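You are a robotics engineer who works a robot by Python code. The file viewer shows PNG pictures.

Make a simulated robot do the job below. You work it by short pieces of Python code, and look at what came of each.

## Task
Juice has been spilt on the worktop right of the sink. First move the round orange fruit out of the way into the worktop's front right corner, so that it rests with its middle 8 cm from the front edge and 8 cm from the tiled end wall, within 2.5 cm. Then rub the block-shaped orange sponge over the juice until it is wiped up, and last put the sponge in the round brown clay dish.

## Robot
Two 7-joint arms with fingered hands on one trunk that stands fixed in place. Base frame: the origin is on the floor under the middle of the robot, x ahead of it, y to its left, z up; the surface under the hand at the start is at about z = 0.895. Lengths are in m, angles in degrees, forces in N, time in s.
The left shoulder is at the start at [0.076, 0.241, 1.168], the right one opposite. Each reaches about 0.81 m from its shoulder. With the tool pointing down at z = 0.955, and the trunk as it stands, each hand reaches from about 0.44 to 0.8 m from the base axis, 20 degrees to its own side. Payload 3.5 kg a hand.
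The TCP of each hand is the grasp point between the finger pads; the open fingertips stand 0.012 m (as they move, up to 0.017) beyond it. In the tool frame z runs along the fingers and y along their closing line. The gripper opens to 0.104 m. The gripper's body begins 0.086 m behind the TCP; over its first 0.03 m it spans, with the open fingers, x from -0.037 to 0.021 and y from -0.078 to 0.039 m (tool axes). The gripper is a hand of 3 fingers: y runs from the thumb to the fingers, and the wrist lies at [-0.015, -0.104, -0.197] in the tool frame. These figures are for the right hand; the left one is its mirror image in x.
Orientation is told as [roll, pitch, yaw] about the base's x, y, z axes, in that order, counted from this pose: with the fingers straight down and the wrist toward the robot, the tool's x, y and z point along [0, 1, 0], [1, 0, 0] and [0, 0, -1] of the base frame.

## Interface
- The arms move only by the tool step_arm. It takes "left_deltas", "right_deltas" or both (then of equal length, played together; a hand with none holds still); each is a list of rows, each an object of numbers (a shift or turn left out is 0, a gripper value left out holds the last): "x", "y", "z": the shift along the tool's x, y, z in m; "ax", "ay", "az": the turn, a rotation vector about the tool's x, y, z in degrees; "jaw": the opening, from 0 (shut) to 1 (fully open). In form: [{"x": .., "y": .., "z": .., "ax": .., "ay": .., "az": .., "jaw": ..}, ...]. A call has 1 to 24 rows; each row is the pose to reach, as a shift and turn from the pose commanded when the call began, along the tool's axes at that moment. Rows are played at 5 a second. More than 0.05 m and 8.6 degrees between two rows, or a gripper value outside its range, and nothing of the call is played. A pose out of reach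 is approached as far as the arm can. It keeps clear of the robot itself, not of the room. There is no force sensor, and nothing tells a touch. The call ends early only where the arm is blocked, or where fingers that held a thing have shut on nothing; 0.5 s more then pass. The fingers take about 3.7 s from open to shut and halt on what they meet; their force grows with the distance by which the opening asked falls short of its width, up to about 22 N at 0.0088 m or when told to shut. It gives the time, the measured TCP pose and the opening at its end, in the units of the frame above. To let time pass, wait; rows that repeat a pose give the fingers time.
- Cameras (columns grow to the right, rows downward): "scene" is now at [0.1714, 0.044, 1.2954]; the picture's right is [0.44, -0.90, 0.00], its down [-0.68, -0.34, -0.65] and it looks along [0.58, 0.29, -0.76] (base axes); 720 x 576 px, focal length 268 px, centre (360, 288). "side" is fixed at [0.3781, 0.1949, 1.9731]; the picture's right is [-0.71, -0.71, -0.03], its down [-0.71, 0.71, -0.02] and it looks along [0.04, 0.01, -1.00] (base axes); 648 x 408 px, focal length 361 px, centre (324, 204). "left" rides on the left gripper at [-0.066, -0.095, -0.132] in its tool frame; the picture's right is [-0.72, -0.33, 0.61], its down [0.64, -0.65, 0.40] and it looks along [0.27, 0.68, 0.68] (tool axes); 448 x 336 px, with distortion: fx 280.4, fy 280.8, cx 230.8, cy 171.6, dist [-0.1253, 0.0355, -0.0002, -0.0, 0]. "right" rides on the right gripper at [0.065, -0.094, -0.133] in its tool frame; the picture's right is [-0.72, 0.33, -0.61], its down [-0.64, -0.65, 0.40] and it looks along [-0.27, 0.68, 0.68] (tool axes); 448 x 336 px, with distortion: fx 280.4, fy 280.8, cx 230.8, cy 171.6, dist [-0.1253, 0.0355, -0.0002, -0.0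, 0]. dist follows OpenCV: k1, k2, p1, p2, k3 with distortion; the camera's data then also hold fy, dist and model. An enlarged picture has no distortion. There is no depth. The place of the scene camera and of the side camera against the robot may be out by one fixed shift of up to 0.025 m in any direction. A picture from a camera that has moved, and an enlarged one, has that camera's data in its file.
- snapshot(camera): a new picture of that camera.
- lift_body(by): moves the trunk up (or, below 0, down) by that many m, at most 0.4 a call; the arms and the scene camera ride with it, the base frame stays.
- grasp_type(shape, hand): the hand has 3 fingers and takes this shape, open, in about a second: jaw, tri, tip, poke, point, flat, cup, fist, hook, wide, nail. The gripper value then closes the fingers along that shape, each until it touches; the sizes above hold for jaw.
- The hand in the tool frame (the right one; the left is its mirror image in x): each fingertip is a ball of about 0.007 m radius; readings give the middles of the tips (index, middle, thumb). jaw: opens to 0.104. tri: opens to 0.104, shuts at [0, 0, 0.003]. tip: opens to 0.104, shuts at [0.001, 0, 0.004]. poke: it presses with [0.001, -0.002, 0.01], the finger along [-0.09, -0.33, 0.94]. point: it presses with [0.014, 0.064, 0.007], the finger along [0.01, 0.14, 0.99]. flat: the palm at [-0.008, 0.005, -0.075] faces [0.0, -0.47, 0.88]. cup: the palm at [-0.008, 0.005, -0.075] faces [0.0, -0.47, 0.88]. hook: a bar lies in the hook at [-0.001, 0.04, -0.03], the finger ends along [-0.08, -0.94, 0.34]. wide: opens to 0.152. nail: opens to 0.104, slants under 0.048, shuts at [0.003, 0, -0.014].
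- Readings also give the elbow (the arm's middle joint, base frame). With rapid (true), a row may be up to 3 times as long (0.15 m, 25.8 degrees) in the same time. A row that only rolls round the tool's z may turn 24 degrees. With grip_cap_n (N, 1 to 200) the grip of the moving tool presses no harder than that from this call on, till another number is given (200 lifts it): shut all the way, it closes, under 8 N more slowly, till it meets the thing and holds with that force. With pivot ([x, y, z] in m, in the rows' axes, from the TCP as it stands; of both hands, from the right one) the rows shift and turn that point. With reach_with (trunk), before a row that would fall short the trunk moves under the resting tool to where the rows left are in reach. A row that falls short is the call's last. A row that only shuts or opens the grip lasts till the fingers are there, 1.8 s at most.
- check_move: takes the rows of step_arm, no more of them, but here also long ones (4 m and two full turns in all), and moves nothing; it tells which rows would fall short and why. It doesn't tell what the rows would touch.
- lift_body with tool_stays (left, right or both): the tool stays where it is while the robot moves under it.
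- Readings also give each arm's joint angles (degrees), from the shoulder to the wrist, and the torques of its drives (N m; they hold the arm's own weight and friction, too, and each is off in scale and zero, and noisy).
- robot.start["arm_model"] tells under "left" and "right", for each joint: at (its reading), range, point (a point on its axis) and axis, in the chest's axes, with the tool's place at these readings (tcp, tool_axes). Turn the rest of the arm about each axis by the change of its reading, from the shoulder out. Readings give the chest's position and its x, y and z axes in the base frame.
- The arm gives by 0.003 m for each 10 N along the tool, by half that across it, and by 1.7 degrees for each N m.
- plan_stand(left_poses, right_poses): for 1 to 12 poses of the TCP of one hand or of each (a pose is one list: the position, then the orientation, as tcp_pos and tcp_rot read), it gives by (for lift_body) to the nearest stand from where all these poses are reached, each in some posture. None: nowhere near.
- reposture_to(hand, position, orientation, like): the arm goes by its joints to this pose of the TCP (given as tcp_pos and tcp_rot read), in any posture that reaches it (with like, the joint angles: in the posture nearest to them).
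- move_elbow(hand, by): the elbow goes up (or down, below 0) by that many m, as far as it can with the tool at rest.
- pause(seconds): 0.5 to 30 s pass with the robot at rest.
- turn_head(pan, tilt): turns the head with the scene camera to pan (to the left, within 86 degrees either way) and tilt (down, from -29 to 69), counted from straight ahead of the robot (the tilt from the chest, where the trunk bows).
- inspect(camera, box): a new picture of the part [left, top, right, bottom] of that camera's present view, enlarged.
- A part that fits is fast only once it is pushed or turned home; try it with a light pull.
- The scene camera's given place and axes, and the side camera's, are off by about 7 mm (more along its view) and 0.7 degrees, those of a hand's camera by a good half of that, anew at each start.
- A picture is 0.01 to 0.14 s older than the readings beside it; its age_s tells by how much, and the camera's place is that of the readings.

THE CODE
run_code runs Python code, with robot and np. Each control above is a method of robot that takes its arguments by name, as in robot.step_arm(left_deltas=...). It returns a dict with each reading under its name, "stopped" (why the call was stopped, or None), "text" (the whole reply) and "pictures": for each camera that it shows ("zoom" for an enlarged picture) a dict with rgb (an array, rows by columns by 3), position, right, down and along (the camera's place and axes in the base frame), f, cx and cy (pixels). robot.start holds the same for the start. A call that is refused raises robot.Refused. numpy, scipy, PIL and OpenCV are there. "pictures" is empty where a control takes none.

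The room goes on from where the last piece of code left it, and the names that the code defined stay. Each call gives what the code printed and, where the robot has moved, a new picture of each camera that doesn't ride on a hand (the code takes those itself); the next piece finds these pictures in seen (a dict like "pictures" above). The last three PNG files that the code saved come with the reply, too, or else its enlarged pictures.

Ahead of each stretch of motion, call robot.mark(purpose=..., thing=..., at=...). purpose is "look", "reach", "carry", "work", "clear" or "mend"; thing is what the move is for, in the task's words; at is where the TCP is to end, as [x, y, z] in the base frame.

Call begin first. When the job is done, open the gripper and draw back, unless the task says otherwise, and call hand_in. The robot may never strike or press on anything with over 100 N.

Request:
begin()

```text
The code runs in /workdir/runs/start0.
time: 0.0
left_tcp_pos: [0.3964, 0.4152, 1.2337]
left_tcp_rot: [0.0, 0.0, -0.1]
left_grip_width: 0.1037
left_shape: jaw
left_fingertips: [[-0.0058, 0.0575, 0.0029], [0.011, 0.0591, 0.0037], [-0.0001, -0.0594, 0.0015]]
left_joint angles: [101.1, 73.6, -32.6, 107.4, 87.7, -115.2, 28.5]
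left_joint torques: [6.51, -0.41, 3.94, -0.59, -0.23, 0.51, 0.05]
left_elbow: [0.1747, 0.5233, 1.1966]
right_tcp_pos: [0.4716, 0.042, 1.2337]
right_tcp_rot: [0.0, 0.0, 0.0]
right_grip_width: 0.1035
right_shape: jaw
right_fingertips: [[0.0066, 0.0579, 0.0025], [-0.0109, 0.0593, 0.0038], [0.0001, -0.0586, 0.0017]]
right_joint angles: [128.1, 3.2, -72.8, 82.6, -100.4, 105.4, -103.2]
right_joint torques: [11.15, 1.35, 4.57, -1.48, -0.52, -0.16, -0.01]
right_elbow: [0.3349, -0.2276, 1.323]
trunk travel left (down, up): [-0.265, 0.489]
chest position: [0.0563, -0.0011, 1.1704]
chest axes: [[0.9876, 0.0002, -0.1571], [-0.0002, 1.0, 0.0], [0.1571, 0.0, 0.9876]]
head pan, tilt: [26.4, 49.7]
at 0 s; pictures: scene, side
```

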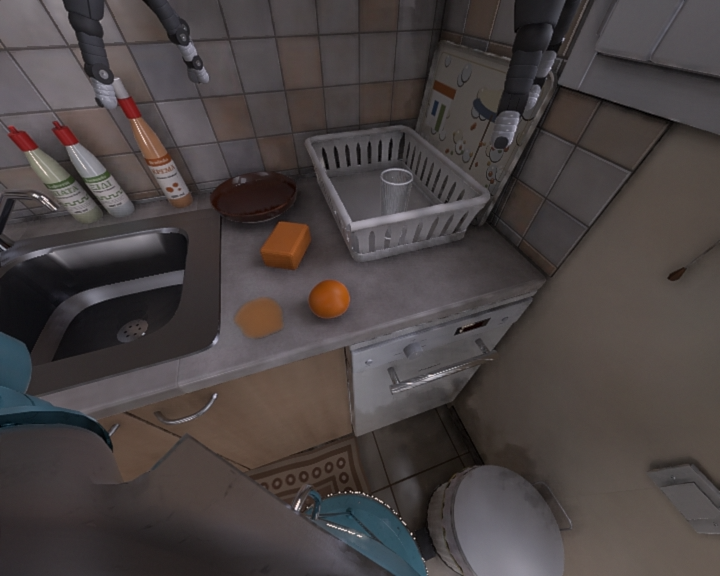

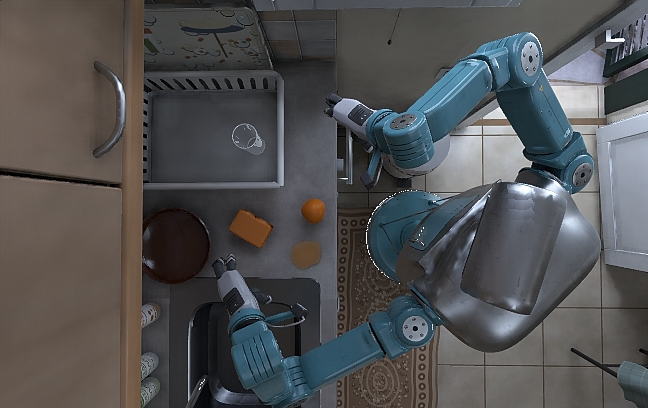

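```python
import json
from PIL import Image
print(robot.start.keys())
print(robot.start['arm_model'])
for k,p in robot.start['pictures'].items():
    print(k,{a:b for a,b in p.items() if a!='rgb'})
z1=robot.inspect(camera='scene',box=[190,150,390,350])
z2=robot.inspect(camera='side',box=[130,170,350,310])
z3=robot.inspect(camera='side',box=[240,0,400,130])
for z in (z1,z2,z3):
    print(z['text']); print({a:b for a,b in z['pictures']['zoom'].items() if a!='rgb'}, z['pictures']['zoom']['rgb'].shape)
```

```text
dict_keys(['stopped', 'text', 'time', 'left_tcp_pos', 'left_tcp_rot', 'left_grip_width', 'left_shape', 'left_fingertips', 'left_joint angles', 'left_joint torques', 'left_elbow', 'right_tcp_pos', 'right_tcp_rot', 'right_grip_width', 'right_shape', 'right_fingertips', 'right_joint angles', 'right_joint torques', 'right_elbow', 'trunk travel left (down, up)', 'chest position', 'chest axes', 'head pan, tilt', 'pictures', 'arm_model'])
{'left': {'at': [101.15, 73.59, -32.62, 107.39, 87.71, -115.17, 28.51], 'range': [[-66.0, 170.0], [-23.0, 147.0], [-147.0, 147.0], [2.0, 144.0], [-164.0, 164.0], [-115.0, 115.0], [-172.0, 172.0]], 'point': [[0.02, 0.1735, 0.0], [0.02, 0.2405, 0.0], [0.0451, 0.3273, 0.0049], [0.1135, 0.5255, 0.0431], [0.1459, 0.512, 0.1298], [0.1925, 0.4302, 0.2941], [0.2321, 0.4302, 0.2559]], 'axis': [[0.0, -1.0, 0.0], [-0.1933, 0.0, 0.9811], [-0.2771, -0.9593, -0.0546], [0.8969, -0.2379, -0.3727], [-0.246, 0.432, -0.8677], [-0.3312, -0.8788, -0.3436], [-0.7198, -0.0001, 0.6942]], 'slides': [False, False, False, False, False, False, False], 'tcp': [0.3267, 0.4151, 0.1157], 'tool_axes': [[-0.0002, 1.0, 0.0], [0.9876, 0.0002, 0.1571], [0.1571, 0.0, -0.9876]]}, 'right': {'at': [128.05, 3.19, -72.75, 82.58, -100.41, 105.43, -103.22], 'range': [[-66.0, 170.0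], [-23.0, 147.0], [-147.0, 147.0], [2.0, 144.0], [-164.0, 164.0], [-115.0, 115.0], [-172.0, 172.0]], 'point': [[0.02, -0.1735, 0.0], [0.02, -0.2405, 0.0], [0.0911, -0.2456, 0.0557], [0.2531, -0.2299, 0.1933], [0.2726, -0.1515, 0.2404], [0.2654, 0.0262, 0.3054], [0.305, 0.0262, 0.2672]], 'axis': [[0.0, -1.0, 0.0], [0.6164, 0.0, -0.7875], [0.7862, -0.0557, 0.6154], [-0.6017, -0.296, 0.7419], [-0.0381, 0.9384, 0.3435], [-0.676, 0.2289, -0.7004], [0.7195, -0.0001, -0.6945]], 'slides': [False, False, False, False, False, False, False], 'tcp': [0.3995, 0.0413, 0.127], 'tool_axes': [[0.0003, 1.0, 0.0001], [0.9877, -0.0003, 0.1567], [0.1567, 0.0, -0.9877]]}}
scene {'position': array([0.1714, 0.044 , 1.2954]), 'right': array([ 0.4448, -0.8956,  0.    ]), 'down': array([-0.6832, -0.3393, -0.6466]), 'along': array([ 0.5791,  0.2876, -0.7628]), 'f': 268.2, 'cx': 360.0, 'cy': 288.0, 'age_s': 0.053}
right {'position': array([0.3776, 0.1059, 1.367 ]), 'right': array([ 0.3259, -0.72  ,  0.6127]), 'down': array([-0.6524, -0.6403, -0.4054]), 'along': array([ 0.6842, -0.2676, -0.6784]), 'f': 280.4, 'cx': 230.8, 'cy': 171.6, 'fy': 280.8, 'dist': array([-0.1253,  0.0355, -0.0002, -0.    ,  0.    ]), 'model': 'radial', 'age_s': 0.047}
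left {'position': array([0.3024, 0.3502, 1.3645]), 'right': array([-0.3251, -0.7187, -0.6147]), 'down': array([-0.6542,  0.6403, -0.4026]), 'along': array([ 0.6829,  0.2713, -0.6783]), 'f': 280.4, 'cx': 230.8, 'cy': 171.6, 'fy': 280.8, 'dist': array([-0.1253,  0.0355, -0.0002, -0.    ,  0.    ]), 'model': 'radial', 'age_s': 0.039}
side {'position': array([0.3781, 0.1949, 1.9731]), 'right': array([-0.7066, -0.7069, -0.0324]), 'down': array([-0.7067,  0.7073, -0.0191]), 'along': array([ 0.0364,  0.0094, -0.9993]), 'f': 361.4, 'cx': 324.0, 'cy': 204.0, 'age_s': 0.038}
2.88 times; it has an f, cx and cy of its own
{'position': array([0.1714, 0.044 , 1.2954]), 'right': array([ 0.4448, -0.8956,  0.    ]), 'down': array([-0.6832, -0.3393, -0.6466]), 'along': array([ 0.5791,  0.2876, -0.7628]), 'f': 772.3, 'cx': 561.6, 'cy': 397.4, 'age_s': 0.053} (576, 720, 3)
2.91 times; it has an f, cx and cy of its own
{'position': array([0.3781, 0.1949, 1.9731]), 'right': array([-0.7066, -0.7069, -0.0324]), 'down': array([-0.7067,  0.7073, -0.0191]), 'along': array([ 0.0364,  0.0094, -0.9993]), 'f': 1053.2, 'cx': 568.8, 'cy': 99.1, 'age_s': 0.038} (408, 648, 3)
3.14 times; it has an f, cx and cy of its own
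{'position': array([0.3781, 0.1949, 1.9731]), 'right': array([-0.7066, -0.7069, -0.0324]), 'down': array([-0.7067,  0.7073, -0.0191]), 'along': array([ 0.0364,  0.0094, -0.9993]), 'f': 1134.2, 'cx': 336.6, 'cy': 640.2, 'age_s': 0.038} (408, 648, 3)
at 0 s; pictures: 002_zoom.png, 003_zoom.png, 004_zoom.png
```

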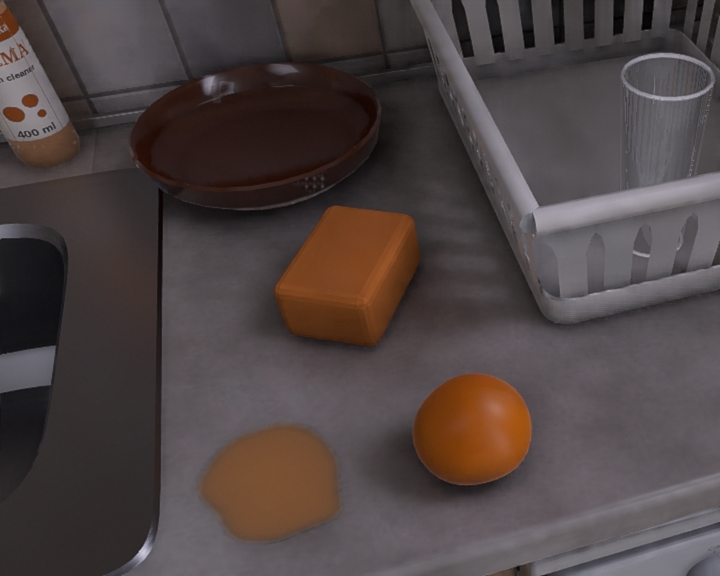

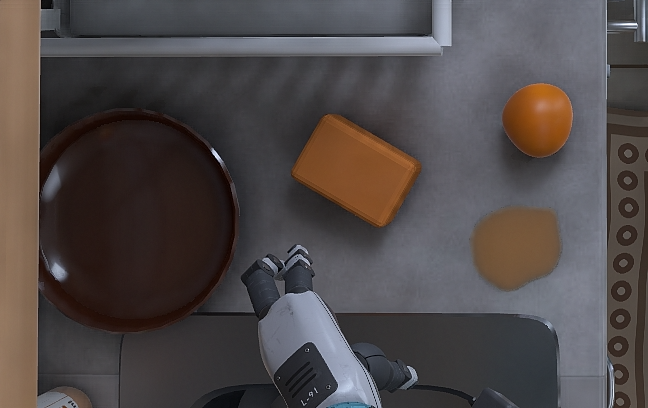

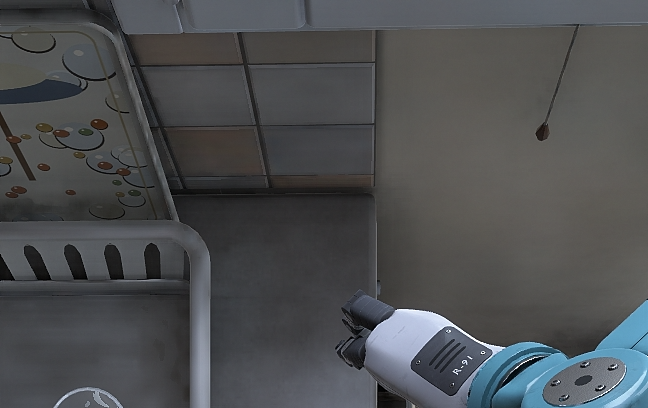

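```python
import cv2
from scipy.spatial.transform import Rotation as Rot
S=robot.start['pictures']
def ray(p,u,v):
    if 'dist' in p and p.get('dist') is not None:
        K=np.array([[p['f'],0,p['cx']],[0,p.get('fy',p['f']),p['cy']],[0,0,1]])
        x,y=cv2.undistortPointsIter(np.array([[[u,v]]],float),K,np.array(p['dist'],float),None,None,(3,100,1e-10))[0,0]
    else:
        x=(u-p['cx'])/p['f']; y=(v-p['cy'])/p.get('fy',p['f'])
    d=x*np.array(p['right'])+y*np.array(p['down'])+np.array(p['along'])
    return np.array(p['position']),d/np.linalg.norm(d)
def onz(p,u,v,z):
    o,d=ray(p,u,v); return o+d*(z-o[2])/d[2]
def proj(p,X):
    X=np.atleast_2d(X)-np.array(p['position'])
    x=X@p['right']/(X@p['along']); y=X@p['down']/(X@p['along'])
    if 'dist' in p and p.get('dist') is not None:
        k1,k2,p1,p2,k3=p['dist']; r2=x*x+y*y; g=1+k1*r2+k2*r2*r2+k3*r2**3
        x,y=x*g+2*p1*x*y+p2*(r2+2*x*x), y*g+p1*(r2+2*y*y)+2*p2*x*y
    return np.stack([p['f']*x+p['cx'],p.get('fy',p['f'])*y+p['cy']],-1)
def tri(obs):
    A=np.zeros((3,3));b=np.zeros(3);rs=[]
    for p,u,v in obs:
        o,d=ray(p,u,v);M=np.eye(3)-np.outer(d,d);A+=M;b+=M@o;rs.append((o,M))
    X=np.linalg.solve(A,b)
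    return X,[round(float(np.linalg.norm(M@(X-o))),4) for o,M in rs]
np.set_printoptions(precision=4,suppress=True)
Z1,Z2,Z3=[z['pictures']['zoom'] for z in (z1,z2,z3)]
print('orange',tri([(Z1,472,430),(Z2,538,120)]))
print('juice',tri([(Z1,272,484),(Z2,517,247)]))
for a,b in [((333,206),(329,113)),((412,215),(423,166)),((369,303),(384,228)),((276,291),(290,173))]:
    print('sponge',tri([(Z1,*a),(Z2,*b)]))
print('corner',tri([(S['scene'],547,279),(Z3,376,194)]))
for k in ('left','right'):
    Image.fromarray(S[k]['rgb']).resize((896,672),Image.LANCZOS).save(f'{k}0.png')
```

```text
orange (array([0.4265, 0.2405, 0.8886]), [0.0028, 0.0028])
juice (array([0.3478, 0.3546, 0.8537]), [0.0015, 0.0015])
sponge (array([0.5541, 0.4004, 0.941 ]), [0.0269, 0.0269])
sponge (array([0.4784, 0.3262, 0.9985]), [0.0218, 0.0218])
sponge (array([0.481 , 0.4052, 0.8881]), [0.0367, 0.0367])
sponge (array([0.558 , 0.5009, 0.8139]), [0.0297, 0.0297])
corner (array([ 0.7014, -0.139 ,  0.864 ]), [0.006, 0.006])
at 0 s; pictures: left0.png, right0.png
```

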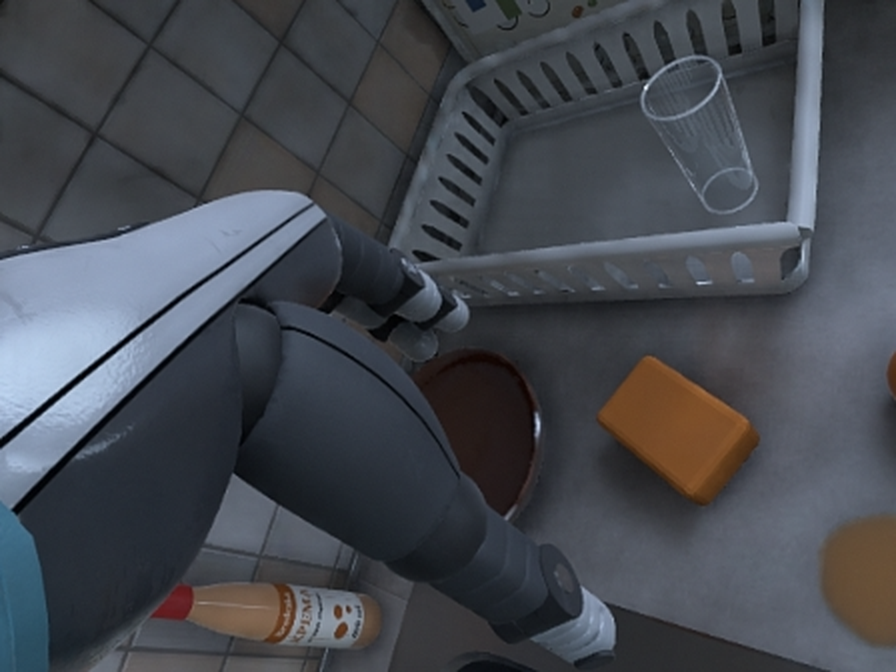

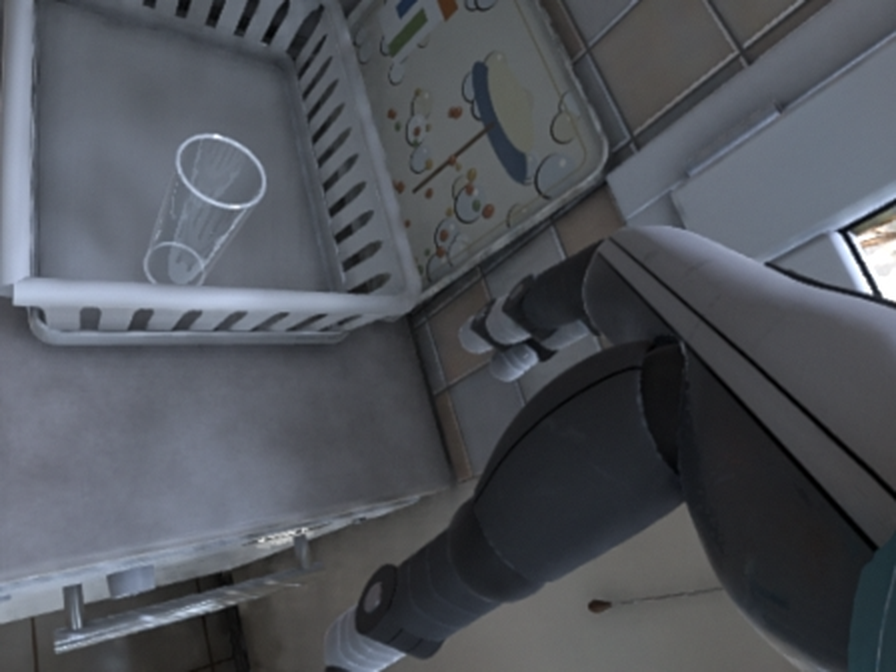

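```python
def zoom(cam,box,name=None,gain=1.0):
    z=robot.inspect(camera=cam,box=box)['pictures']['zoom']
    if name:
        Image.fromarray(np.clip(z['rgb'].astype(float)*gain,0,255).astype(np.uint8)).save(name)
    return z
L1=zoom('left',[270,0,448,160],'a.png',1.5)
R1=zoom('right',[0,40,180,190],'b.png',1.4)
C1=zoom('scene',[300,110,500,270],'c.png',1.5)
for z in (L1,R1,C1): print({a:b for a,b in z.items() if a!='rgb'},z['rgb'].shape)
```

```text
{'position': array([0.3024, 0.3502, 1.3645]), 'right': array([-0.3251, -0.7187, -0.6147]), 'down': array([-0.6542,  0.6403, -0.4026]), 'along': array([ 0.6829,  0.2713, -0.6783]), 'f': 522.9, 'cx': -32.9, 'cy': 354.3, 'age_s': 0.039} (333, 448, 3)
{'position': array([0.3776, 0.1059, 1.367 ]), 'right': array([ 0.3259, -0.72  ,  0.6127]), 'down': array([-0.6524, -0.6403, -0.4054]), 'along': array([ 0.6842, -0.2676, -0.6784]), 'f': 565.4, 'cx': 519.9, 'cy': 292.4, 'age_s': 0.047} (333, 448, 3)
{'position': array([0.1714, 0.044 , 1.2954]), 'right': array([ 0.4448, -0.8956,  0.    ]), 'down': array([-0.6832, -0.3393, -0.6466]), 'along': array([ 0.5791,  0.2876, -0.7628]), 'f': 965.4, 'cx': 216.0, 'cy': 640.8, 'age_s': 0.053} (576, 720, 3)
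at 0 s; pictures: a.png, b.png, c.png
```

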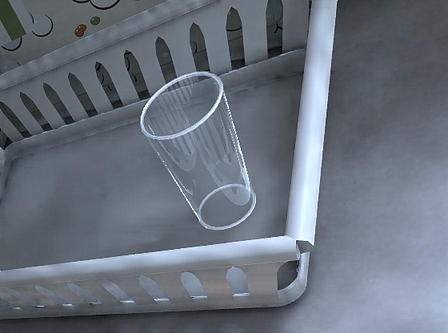

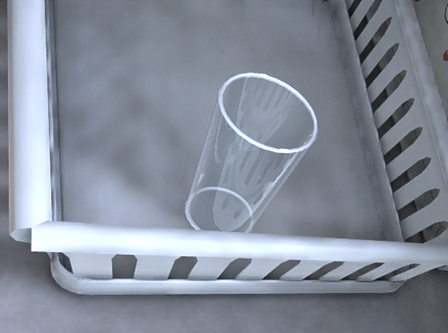

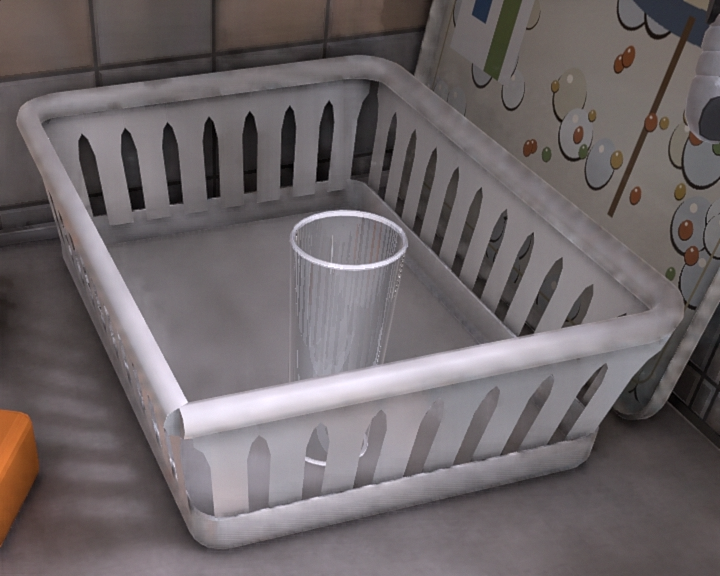

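```python
L2=zoom('left',[260,160,448,336],'a.png',1.5)
D1=zoom('side',[130,55,350,195],'b.png',1.5)
R2=zoom('right',[0,140,260,336],'c.png',1.5)
```

```text
at 0 s; pictures: a.png, b.png, c.png
```

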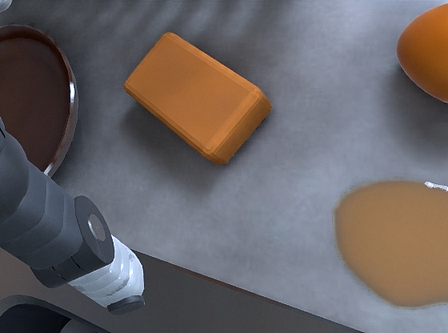

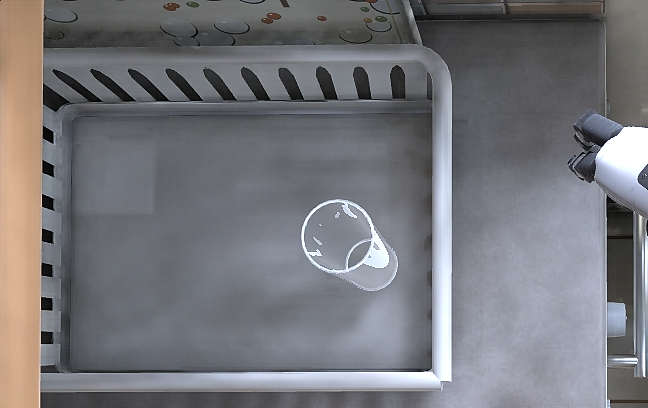

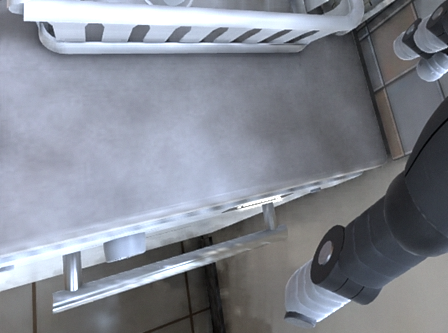

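```python
C2=zoom('scene',[440,190,580,330],'a.png',1.8)
C3=zoom('scene',[230,200,350,296],'b.png',1.5)
D2=zoom('side',[200,194,308,262],'c.png',1.5)
print('rim',tri([(L1,182,105.5),(R1,268,113)]),tri([(C1,349,240),(D1,338,236)]))
print('base',tri([(L1,226.5,207),(R1,219,215)]))
print('notch',tri([(L1,298,241),(R1,31,228)]),tri([(C1,181,406),(D1,441,381)]))
```

```text
rim (array([0.6735, 0.2076, 1.0434]), [0.0018, 0.0018]) (array([0.6941, 0.2211, 1.0145]), [0.0043, 0.0043])
base (array([0.6774, 0.2075, 0.898 ]), [0.0029, 0.0029])
notch (array([0.5222, 0.2355, 1.0157]), [0.0004, 0.0004]) (array([0.5361, 0.2501, 0.9907]), [0.0041, 0.0041])
at 0 s; pictures: a.png, b.png, c.png
```

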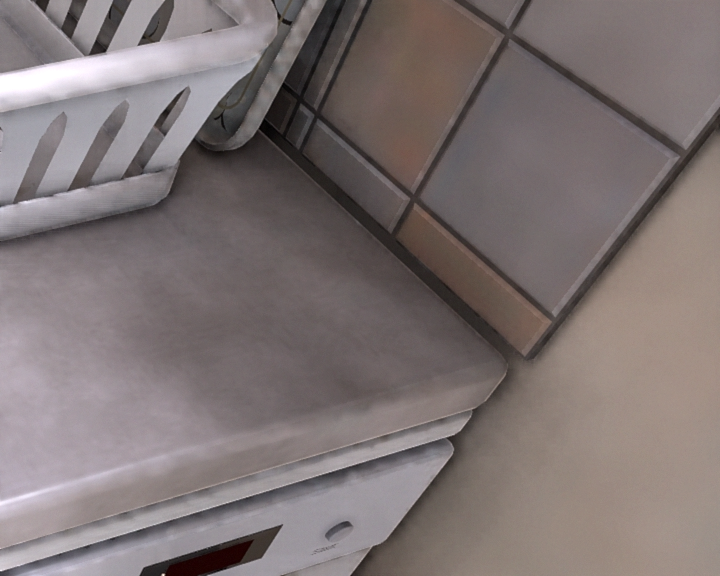

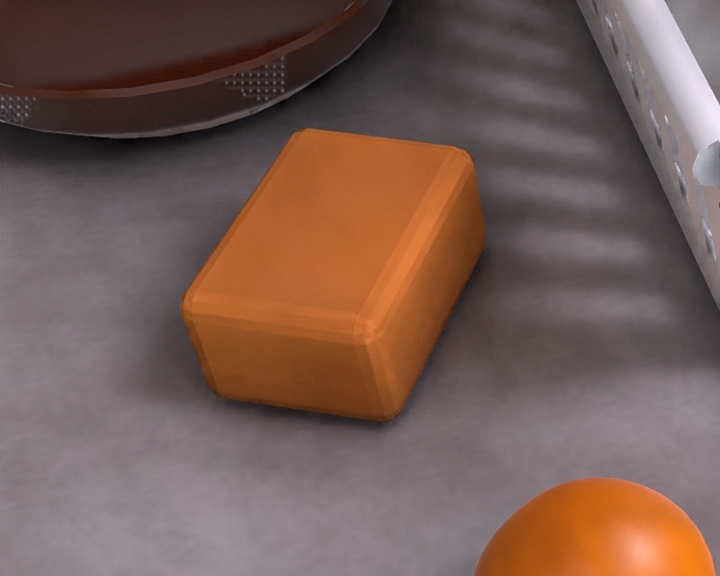

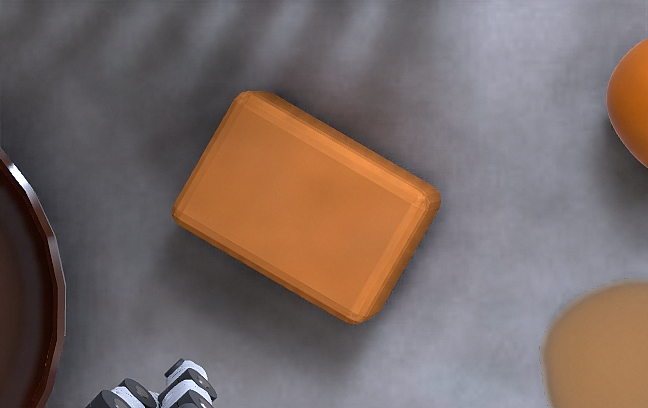

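```python
B0=np.array([[0,1,0],[1,0,0],[0,0,-1.]]).T
def RR(rpy): return Rot.from_euler('xyz',rpy,degrees=True).as_matrix()@B0
def rpy(R): return Rot.from_matrix(R@B0.T).as_euler('xyz',degrees=True)
st=robot.start
def tips(st,h): return np.array(st[h+'_tcp_pos'])+np.array(st[h+'_fingertips'])@RR(st[h+'_tcp_rot']).T
def draw(p,pts,name,gain=1.5,r=None,scale=1):
    im=np.clip(p['rgb'].astype(float)*gain,0,255).astype(np.uint8).copy()
    if scale!=1: im=cv2.resize(im,None,fx=scale,fy=scale,interpolation=cv2.INTER_CUBIC)
    for X in pts:
        dd=(X-p['position'])@p['along']
        if dd<=0: continue
        u,v=proj(p,X)[0]*scale
        rr=2 if r is None else int(r*p['f']*scale/dd)
        cv2.circle(im,(int(round(u)),int(round(v))),rr,(0,255,0),1)
    Image.fromarray(im).save(name)
T=np.vstack([tips(st,'left'),tips(st,'right')]);print(T)
C4=zoom('scene',[80,30,230,150]);C5=zoom('scene',[460,50,590,160]);D3=zoom('side',[200,80,400,320])
draw(C4,T,'a.png',r=.007);draw(C5,T,'b.png',r=.007);draw(D3,T,'c.png',r=.007,scale=2)
```

```text
[[0.4539 0.4093 1.2308]
 [0.4555 0.4261 1.23  ]
 [0.337  0.4152 1.2322]
 [0.5295 0.0486 1.2312]
 [0.5309 0.0311 1.2299]
 [0.413  0.0421 1.232 ]]
at 0 s; pictures: a.png, b.png, c.png
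```

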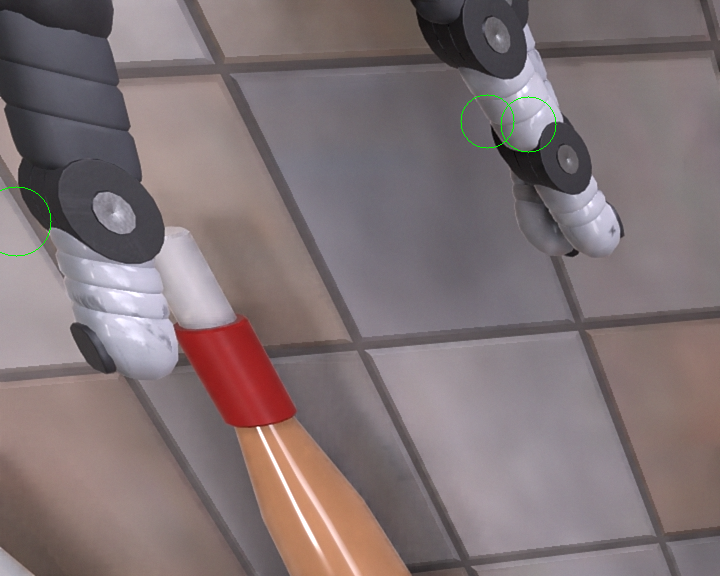

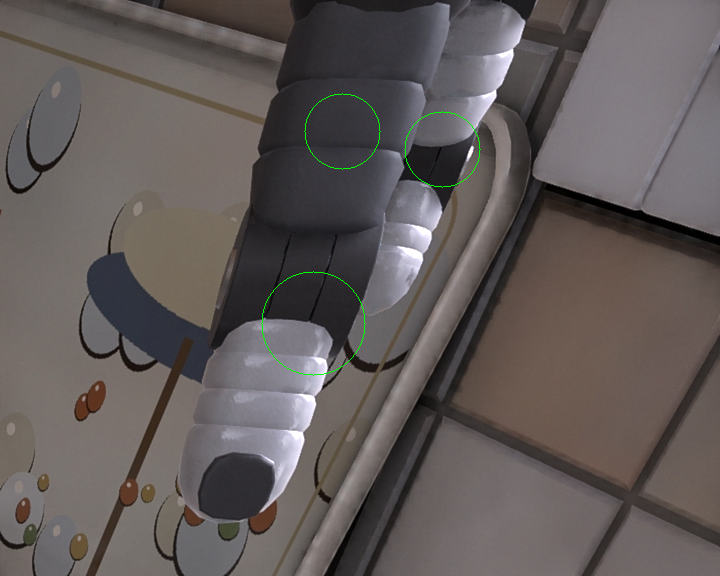

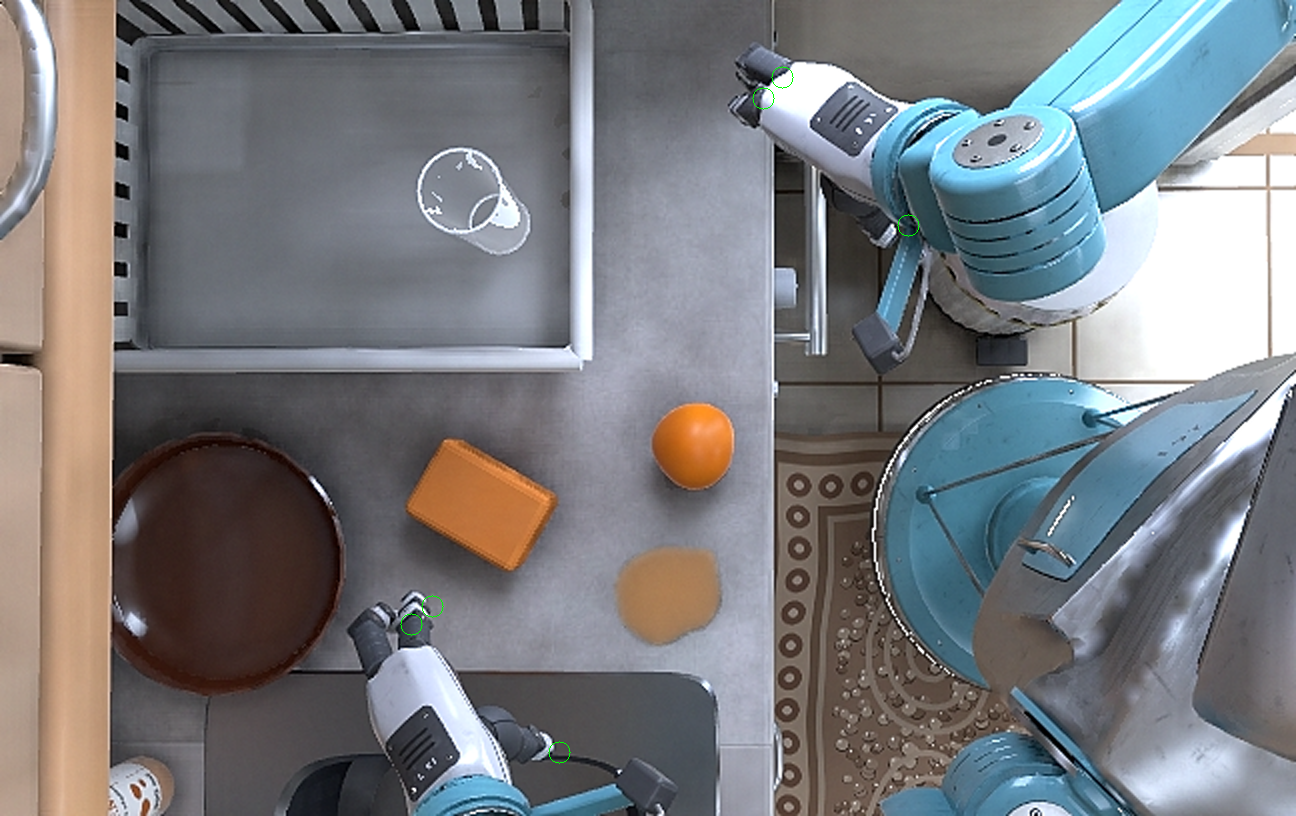

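```python
from scipy.optimize import least_squares
cams=['scene','side','left','right']
def corr(p,c):
    q=dict(p);Rm=Rot.from_rotvec(c[3:6]).as_matrix()
    q['position']=p['position']+c[:3]
    for k in('right','down','along'): q[k]=Rm@p[k]
    return q
F={
'rim':[('left',L1,182,105.5),('right',R1,268,113),('scene',C1,349,240),('side',D1,338,236)],
'base':[('left',L1,226.5,207),('right',R1,219,215),('side',D1,372,265)],
'notch':[('left',L1,298,241),('right',R1,31,228),('scene',C1,181,406),('side',D1,441,381)],
'A':[('scene',C3,465,153),('side',D2,246,96),('left',L2,169,35)],
'B':[('scene',C3,369,328),('side',D2,425,198),('left',L2,259,94)],
'C':[('scene',C3,187,305),('side',D2,355,319),('left',L2,211,156)],
'D':[('scene',C3,303,132),('side',D2,176,214),('left',L2,126,85)],
'T1':[('scene',C2,414,198),('side',Z3,268,175),('right',R2,385,86)],
'T2':[('scene',C2,508,36),('side',Z3,258,125)],
'T3':[('scene',C2,684,154),('side',Z3,375,125)],
'T5':[('scene',C2,528,358),('side',Z3,375,187),('right',R2,396,159)],
'T6':[('scene',C2,317,116),('side',Z3,180,177),('right',R2,369,34)],
'corner':[('scene',C2,505,362),('side',Z3,374,196),('right',R2,387,158)],
'orange':[('scene',Z1,472,430),('side',Z2,538,120)],
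'juice':[('scene',Z1,273,482),('side',Z2,517,247)],
'li':[('scene',C4,593,231),('side',D3,206.5,302)],
'lm':[('scene',C4,546,228)],
'lt':[('scene',C4,138,340),('side',D3,270,373)],
'rt':[('scene',C5,238,465),('side',D3,441,116)],
'rm':[('scene',C5,380,273)],
}
known={'li':T[0],'lm':T[1],'lt':T[2],'rm':T[4],'rt':T[5]}
names=[k for k in F if k not in known]
X0=np.array([tri([o[1:] for o in F[k]])[0] for k in names])
def res(x,show=False):
    sh=x[:3];C={c:x[3+6*i:9+6*i].copy() for i,c in enumerate(cams)}
    r=list(sh/0.015)
    for c in cams:
        s=(0.007,np.radians(.6)) if c in('scene','side') else (0.0035,np.radians(.35))
        r+=list(C[c][:3]/s[0])+list(C[c][3:]/s[1])
    for c in('scene','side'): C[c][:3]+=sh
    P=dict(zip(names,x[27:].reshape(-1,3)));P.update(known)
    for k,obs in F.items():
        rr=[]
        for c,p,u,v in obs:
            q=corr(p,C[c]);d=(P[k]-q['position'])@q['along']
            e=(proj(q,P[k])[0]-[u,v])*d/q['f']
            r+=list(e/0.0015);rr.append(round(float(np.linalg.norm(e))*1000,1))
        if show: print(k,P[k],rr)
    if show: return C,P
    return np.array(r)
sol=least_squares(res,np.r_[np.zeros(27),X0.ravel()],loss='soft_l1',f_scale=2)
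CC,P=res(sol.x,True)
for c in cams: print(c,CC[c][:3],np.degrees(CC[c][3:]))
```

```text
rim [0.6753 0.2127 1.0449] [0.9, 0.8, 0.1, 1.0]
base [0.6756 0.2131 0.903 ] [1.4, 0.9, 0.5]
notch [0.5209 0.2404 1.0211] [0.9, 0.7, 0.6, 0.5]
A [0.5626 0.3756 0.9439] [0.2, 0.3, 0.3]
B [0.4662 0.3493 0.9438] [0.3, 1.1, 0.8]
C [0.4477 0.4127 0.9437] [0.3, 1.2, 1.3]
D [0.5463 0.4389 0.9446] [0.6, 0.6, 1.1]
T1 [ 0.7638 -0.0734  0.9238] [0.5, 0.4, 0.9]
T2 [ 0.7647 -0.0734  1.0231] [0.0, 0.0]
T3 [ 0.692  -0.1437  1.0252] [0.4, 0.5]
T5 [ 0.6912 -0.1447  0.8999] [0.9, 1.1, 1.8]
T6 [ 0.8228 -0.014   0.9224] [0.4, 0.7, 0.9]
corner [ 0.6878 -0.1366  0.8949] [0.2, 2.1, 1.7]
orange [0.412  0.2292 0.9266] [0.5, 0.5]
juice [0.3354 0.3382 0.8966] [0.0, 0.0]
li [0.4539 0.4093 1.2308] [0.9, 0.5]
lm [0.4555 0.4261 1.23  ] [1.6]
lt [0.337  0.4152 1.2322] [1.2, 0.8]
rt [0.413  0.0421 1.232 ] [0.2, 0.6]
rm [0.5309 0.0311 1.2299] [0.2]
scene [-0.0067 -0.0045  0.0193] [ 0.3291 -0.2623  0.351 ]
side [-0.0056 -0.0061  0.016 ] [-0.3763  0.3183  0.1307]
left [0.0012 0.0026 0.0006] [0.1027 0.1221 0.1015]
right [-0.0012  0.0029  0.0036] [ 0.4404 -0.1671 -0.0755]
at 0 s; pictures: none, as the robot has not moved
```

```python
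def cp(p,c): return corr(p,CC[c])
ang=np.radians(45.0);ed=np.array([np.cos(ang),np.sin(ang),0]);el=np.array([-np.sin(ang),np.cos(ang),0])
def dl(X): X=np.array(X); return np.stack([X@ed,X@el,X[...,2]],-1)
def W(d,l,z): return d*ed+l*el+np.array([0,0,z])
for k in P: print(k,dl(P[k]))
ZT=0.895
for p,c,pts in [(D1,'side',[(605,30),(605,110),(606,250),(606,400)]),(Z2,'side',[(607,100),(607,300),(607,400)]),(Z3,'side',[(180,195),(280,195),(365,194),(180,189),(280,188),(365,187)]),(C2,'scene',[(0,502),(200,452),(400,393),(505,364),(262,130),(380,242)]),(R2,'right',[(0,254),(200,205),(385,160),(354,35),(370,95)])]:
    for u,v in pts: print(c,(u,v),dl(onz(cp(p,c),u,v,ZT)))
def blob(p,seed,lo=(5,110,50),hi=(25,255,255)):
    h=cv2.cvtColor(p['rgb'],cv2.COLOR_RGB2HSV);m=cv2.inRange(h,lo,hi)
    m=cv2.morphologyEx(m,cv2.MORPH_OPEN,np.ones((3,3),np.uint8))
    cs,_=cv2.findContours(m,cv2.RETR_EXTERNAL,cv2.CHAIN_APPROX_NONE)
    return [c for c in cs if cv2.pointPolygonTest(c,seed,False)>0][0][:,0,:].astype(float)
D4=zoom('side',[270,190,350,275]);
c=blob(D4,tuple(proj(cp(D4,'side'),P['orange'])[0]));O=np.array([onz(cp(D4,'side'),u,v,0.927) for u,v in c])
print('orange mean',O.mean(0))
for a in range(0,180,15):
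    w=O@[np.cos(np.radians(a)),np.sin(np.radians(a)),0];print(a,round(np.ptp(w),4),end='; ')
c=blob(D4,tuple(proj(cp(D4,'side'),P['juice'])[0]),lo=(5,50,50));J=np.array([onz(cp(D4,'side'),u,v,ZT) for u,v in c])
print('\njuice',J.mean(0),J.min(0),J.max(0),dl(J).min(0),dl(J).max(0))
Image.fromarray(np.clip(D4['rgb']*1.5,0,255).astype(np.uint8)).save('a.png')
C6=zoom('scene',[195,150,315,246],'b.png',2)
C7=zoom('scene',[220,260,370,360],'c.png',1.5)
```

```text
rim [ 0.6279 -0.3271  1.0449]
base [ 0.6284 -0.327   0.903 ]
notch [ 0.5383 -0.1983  1.0211]
A [ 0.6634 -0.1323  0.9439]
B [ 0.5767 -0.0827  0.9438]
C [ 0.6084 -0.0247  0.9437]
D [ 0.6967 -0.0759  0.9446]
T1 [ 0.4882 -0.5919  0.9238]
T2 [ 0.4888 -0.5926  1.0231]
T3 [ 0.3877 -0.591   1.0252]
T5 [ 0.3865 -0.5911  0.8999]
T6 [ 0.5719 -0.5917  0.9224]
corner [ 0.3897 -0.5829  0.8949]
orange [ 0.4534 -0.1292  0.9266]
juice [0.4763 0.002  0.8966]
li [ 0.6104 -0.0315  1.2308]
lm [ 0.6234 -0.0208  1.23  ]
lt [0.5319 0.0553 1.2322]
rm [ 0.3974 -0.3534  1.2299]
rt [ 0.3218 -0.2623  1.232 ]
side (605, 30) [ 0.3862 -0.5746  0.895 ]
side (605, 110) [ 0.386  -0.4904  0.895 ]
side (606, 250) [ 0.3847 -0.3435  0.895 ]
side (606, 400) [ 0.3844 -0.1871  0.895 ]
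side (607, 100) [ 0.3833 -0.1506  0.895 ]
side (607, 300) [0.383  0.0563 0.895 ]
side (607, 400) [0.3828 0.1592 0.895 ]
side (180, 195) [ 0.577  -0.5857  0.895 ]
side (280, 195) [ 0.4792 -0.585   0.895 ]
side (365, 194) [ 0.3965 -0.5854  0.895 ]
side (180, 189) [ 0.577  -0.5916  0.895 ]
side (280, 188) [ 0.4793 -0.5919  0.895 ]
side (365, 187) [ 0.3965 -0.5922  0.895 ]
scene (0, 502) [ 0.392  -0.2947  0.895 ]
scene (200, 452) [ 0.3883 -0.3997  0.895 ]
scene (400, 393) [ 0.3892 -0.5168  0.895 ]
scene (505, 364) [ 0.3886 -0.5816  0.895 ]
scene (262, 130) [ 0.6007 -0.5849  0.895 ]
scene (380, 242) [ 0.4878 -0.584   0.895 ]
right (0, 254) [ 0.3872 -0.1841  0.895 ]
right (200, 205) [ 0.3881 -0.332   0.895 ]
right (385, 160) [ 0.3893 -0.5779  0.895 ]
right (354, 35) [ 0.5826 -0.5857  0.895 ]
right (370, 95) [ 0.4848 -0.5838  0.895 ]
orange mean [0.4126 0.2277 0.927 ]
0 0.0707; 15 0.0705; 30 0.07; 45 0.0699; 60 0.0707; 75 0.071; 90 0.0715; 105 0.0733; 120 0.0741; 135 0.0735; 150 0.0731; 165 0.0721; 
juice [0.337  0.3367 0.895 ] [0.2935 0.2858 0.895 ] [0.3806 0.3849 0.895 ] [ 0.4322 -0.0393  0.895 ] [0.5244 0.0463 0.895 ]
at 0 s; pictures: a.png, b.png, c.png
```

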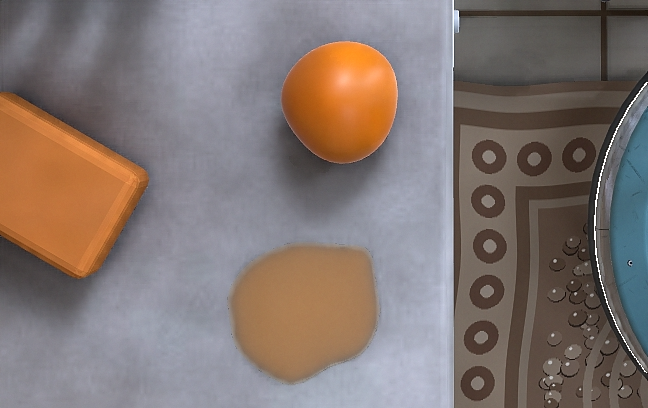

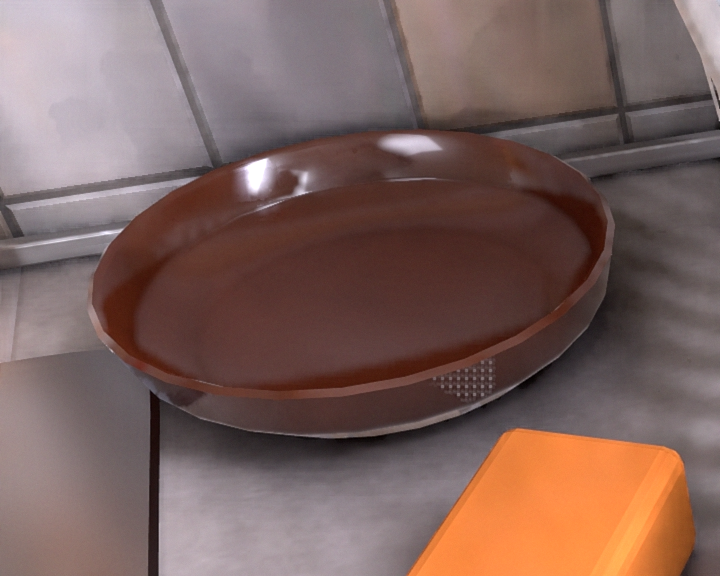

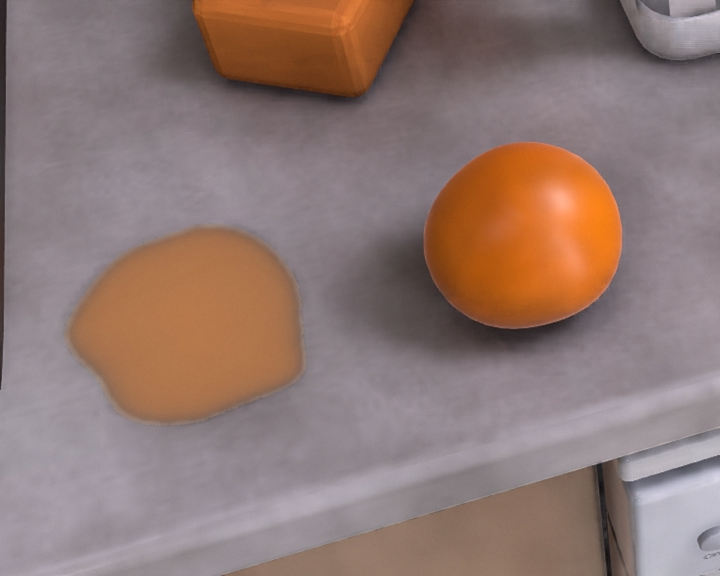

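```python
# dish rim circle fit
obsD=[(cp(C6,'scene'),u,v) for u,v in [(89,305),(110,350),(180,386),(280,397),(400,382),(500,350),(580,293),(613,225),(590,180),(520,143),(420,129),(330,138),(220,168),(130,228)]]
obsD+=[(cp(Z2,'side'),u,v) for u,v in [(130,108),(190,127),(228,168),(240,215),(226,270),(185,315),(125,333),(70,318),(75,123)]]
def rd(x):
    return [np.linalg.norm(onz(p,u,v,x[2])[:2]-x[:2])-x[3] for p,u,v in obsD]
s=least_squares(rd,[0.63,0.6,0.93,0.11]);print('dish',s.x,dl(s.x[:3]),np.abs(s.fun).max());DISH=s.x
print('window frame corner',dl(tri([(cp(C5,'scene'),535,176),(cp(Z3,'side'),125,34),(cp(S['right'],'right'),304,88)])[0]))
for u,v in [(210,300),(210,265),(203,240),(185,225),(160,221),(50,221)]: print('basket rim',dl(onz(cp(Z3,'side'),u,v,1.015)))
print('basket bottom',[dl(onz(cp(C1,'scene'),u,v,ZT)) for u,v in [(215,549),(580,467)]])
print('board foot',dl(onz(cp(C2,'scene'),225,151,ZT)))
print('cord',dl(tri([(cp(S['scene'],'scene'),676,274),(cp(Z3,'side'),542,132),(cp(S['right'],'right'),300,302.5)])[0]))
print('sink edge',[dl(onz(cp(Z2,'side'),u,v,ZT)) for u,v in [(200,313),(520,314),(558,360)]])
print('back wall',[dl(onz(cp(C6,'scene'),u,v,ZT)) for u,v in [(10,268),(700,157)]])
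for z in (1.4,1.45,1.5,1.55): print('cabinet',dl(onz(cp(S['side'],'side'),142,250,z)))
def pose(X,yaw,r=0,p=0): return [float(a) for a in X]+[r,p,yaw]
TG=W(0.466,-0.510,0.927);print(TG)
OR=np.array([0.4123,0.2285,0.927])
SP=np.mean([P[k] for k in 'ABCD'],0);print(SP)
for yaw in (0,20,40): print('R',yaw,robot.plan_stand(right_poses=[pose(OR,yaw),pose(TG,0)])['text'])
for yaw in (-75,15): print('L sponge',yaw,robot.plan_stand(left_poses=[pose([SP[0],SP[1],0.925],yaw)])['text'])
for yaw in (-75,-45,0,15,45): print('L juice',yaw,robot.plan_stand(left_poses=[pose([0.337,0.337,0.925],yaw)])['text'])
for yaw in (-45,-15,15,45): print('L dish',yaw,robot.plan_stand(left_poses=[pose([DISH[0],DISH[1],0.94],yaw)])['text'])
```

```text
dish [0.6312 0.5927 0.938  0.1128] [ 0.8655 -0.0272  0.938 ] 0.0020256112135010745
window frame corner [ 0.5662 -0.5769  1.196 ]
basket rim [ 0.5306 -0.4438  1.015 ]
basket rim [ 0.5308 -0.4743  1.015 ]
basket rim [ 0.537  -0.4962  1.015 ]
basket rim [ 0.5527 -0.5094  1.015 ]
basket rim [ 0.5745 -0.5131  1.015 ]
basket rim [ 0.6707 -0.5137  1.015 ]
basket bottom [array([ 0.5593, -0.2232,  0.895 ]), array([ 0.5569, -0.4825,  0.895 ])]
board foot [ 0.5893 -0.5499  0.895 ]
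cord [ 0.2488 -0.5709  1.0503]
sink edge [array([0.8075, 0.0727, 0.895 ]), array([0.473 , 0.0714, 0.895 ]), array([0.4335, 0.1185, 0.895 ])]
back wall [array([0.9848, 0.144 , 0.895 ]), array([ 0.9872, -0.2011,  0.895 ])]
cabinet [ 0.7105 -0.0651  1.4   ]
cabinet [ 0.6839 -0.0706  1.45  ]
cabinet [ 0.6573 -0.0761  1.5   ]
cabinet [ 0.6307 -0.0816  1.55  ]
[ 0.6901 -0.0311  0.927 ]
[0.5057 0.3941 0.944 ]
R 0 by: None
R 20 by: -0.2
R 40 by: -0.2
L sponge -75 by: -0.1
L sponge 15 by: 0.0
L juice -75 by: 0.0
L juice -45 by: 0.0
L juice 0 by: 0.1
L juice 15 by: 0.1
L juice 45 by: 0.1
L dish -45 by: None
L dish -15 by: None
L dish 15 by: -0.2
L dish 45 by: -0.2
at 0 s; pictures: scene, side
```

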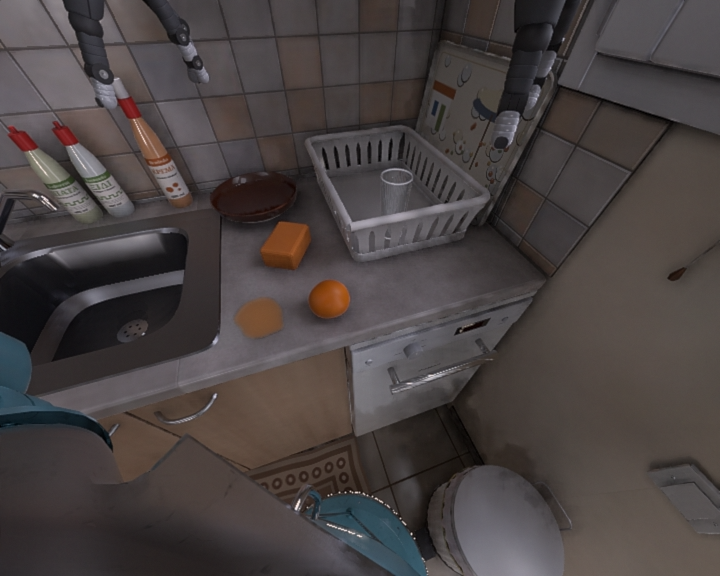

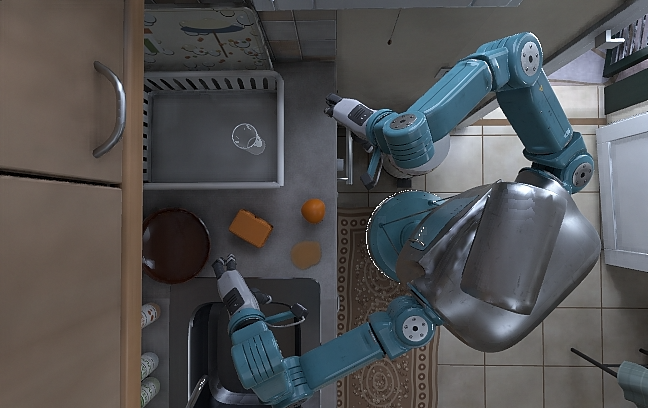

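```python
AM=robot.start['arm_model']
def fk(h,q,s=None,full=False):
    s=s or st;m=AM[h];Rm=np.eye(3);t=np.zeros(3);pts=[]
    for a0,p,ax,a in zip(m['at'],m['point'],m['axis'],q):
        p=np.array(p);pts.append(Rm@p+t)
        Ri=Rot.from_rotvec(np.array(ax)/np.linalg.norm(ax)*np.radians(a-a0)).as_matrix()
        t=t+Rm@(p-Ri@p);Rm=Rm@Ri
    Cx=np.array(s['chest axes']).T;c=np.array(s['chest position'])
    X=c+Cx@(Rm@np.array(m['tcp'])+t);R_=Cx@Rm@np.array(m['tool_axes']).T
    if full: return X,R_,np.array(pts)@Cx.T+c
    return X,R_
for h in('left','right'):
    X,R_,pts=fk(h,st[h+'_joint angles'],full=True);print(h,X,rpy(R_));print(pts);print((pts[-2:]-X)@R_)
def rowsfor(X0,R0,poses):
    out=[]
    for X,R_,j in poses:
        d=R0.T@(np.array(X)-X0);a=Rot.from_matrix(R0.T@R_).as_rotvec(degrees=True)
        r=dict(x=float(d[0]),y=float(d[1]),z=float(d[2]),ax=float(a[0]),ay=float(a[1]),az=float(a[2]))
        if j is not None: r['jaw']=float(np.clip(j,0,1))
        out.append(r)
    return out
CMD={h:[np.array(st[h+'_tcp_pos']),RR(st[h+'_tcp_rot']),1.0] for h in('left','right')}
def chk(h,poses):
    return robot.check_move(**{h+'_deltas':rowsfor(CMD[h][0],CMD[h][1],poses)})
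up=np.array([0,0,1.])
for y1,p1,y2,p2 in [(30,0,0,0),(40,-10,0,-10),(40,-15,0,-15),(40,-20,5,-20),(30,-25,5,-25)]:
    r=chk('right',[(OR+0.1*up,RR([0,p1,y1]),None),(OR,RR([0,p1,y1]),None),(TG+0.05*up,RR([0,p2,y2]),None),(TG,RR([0,p2,y2]),None)])
    print(y1,p1,y2,p2,RR([0,p1,y1])[:,2],r['text'])
print(r.keys())
```

```text
left [0.397  0.4142 1.2331] [0.0253 0.0505 0.0363]
[[0.076  0.1724 1.1673]
 [0.076  0.2394 1.1673]
 [0.1015 0.3262 1.1681]
 [0.175  0.5244 1.1951]
 [0.2207 0.5109 1.2756]
 [0.2926 0.4292 1.4305]
 [0.3257 0.4292 1.3865]]
[[ 0.0151 -0.1045 -0.1973]
 [ 0.0151 -0.0714 -0.1533]]
right [0.4708 0.0403 1.2332] [-0.0104 -0.0271 -0.0175]
[[ 0.0761 -0.1746  1.1673]
 [ 0.0761 -0.2416  1.1673]
 [ 0.155  -0.2467  1.2112]
 [ 0.3366 -0.231   1.3217]
 [ 0.3632 -0.1526  1.3652]
 [ 0.3662  0.0252  1.4303]
 [ 0.3994  0.0252  1.3864]]
[[-0.0151 -0.1045 -0.1972]
 [-0.0151 -0.0714 -0.1533]]
30 0 0 0 [ 0.  0. -1.] every row is in reach
right fingertips at the last pose, as now bent (base frame): [[0.747, -0.026, 0.924], [0.748, -0.043, 0.923], [0.63, -0.032, 0.925]]
40 -10 0 -10 [ 0.133   0.1116 -0.9848] every row is in reach
right fingertips at the last pose, as now bent (base frame): [[0.747, -0.026, 0.934], [0.748, -0.043, 0.933], [0.632, -0.032, 0.915]]
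40 -15 0 -15 [ 0.1983  0.1664 -0.9659] every row is in reach
right fingertips at the last pose, as now bent (base frame): [[0.746, -0.026, 0.939], [0.747, -0.043, 0.938], [0.633, -0.032, 0.91]]
40 -20 5 -20 [ 0.262   0.2198 -0.9397] every row is in reach
right fingertips at the last pose, as now bent (base frame): [[0.744, -0.021, 0.944], [0.747, -0.038, 0.943], [0.635, -0.037, 0.905]]
30 -25 5 -25 [ 0.366   0.2113 -0.9063] every row is in reach
right fingertips at the last pose, as now bent (base frame): [[0.742, -0.021, 0.949], [0.745, -0.038, 0.948], [0.637, -0.036, 0.9]]
dict_keys(['stopped', 'text', 'every row is in reach', 'right fingertips at the last pose, as now bent (base frame)', 'pictures'])
at 0 s; pictures: scene, side
```

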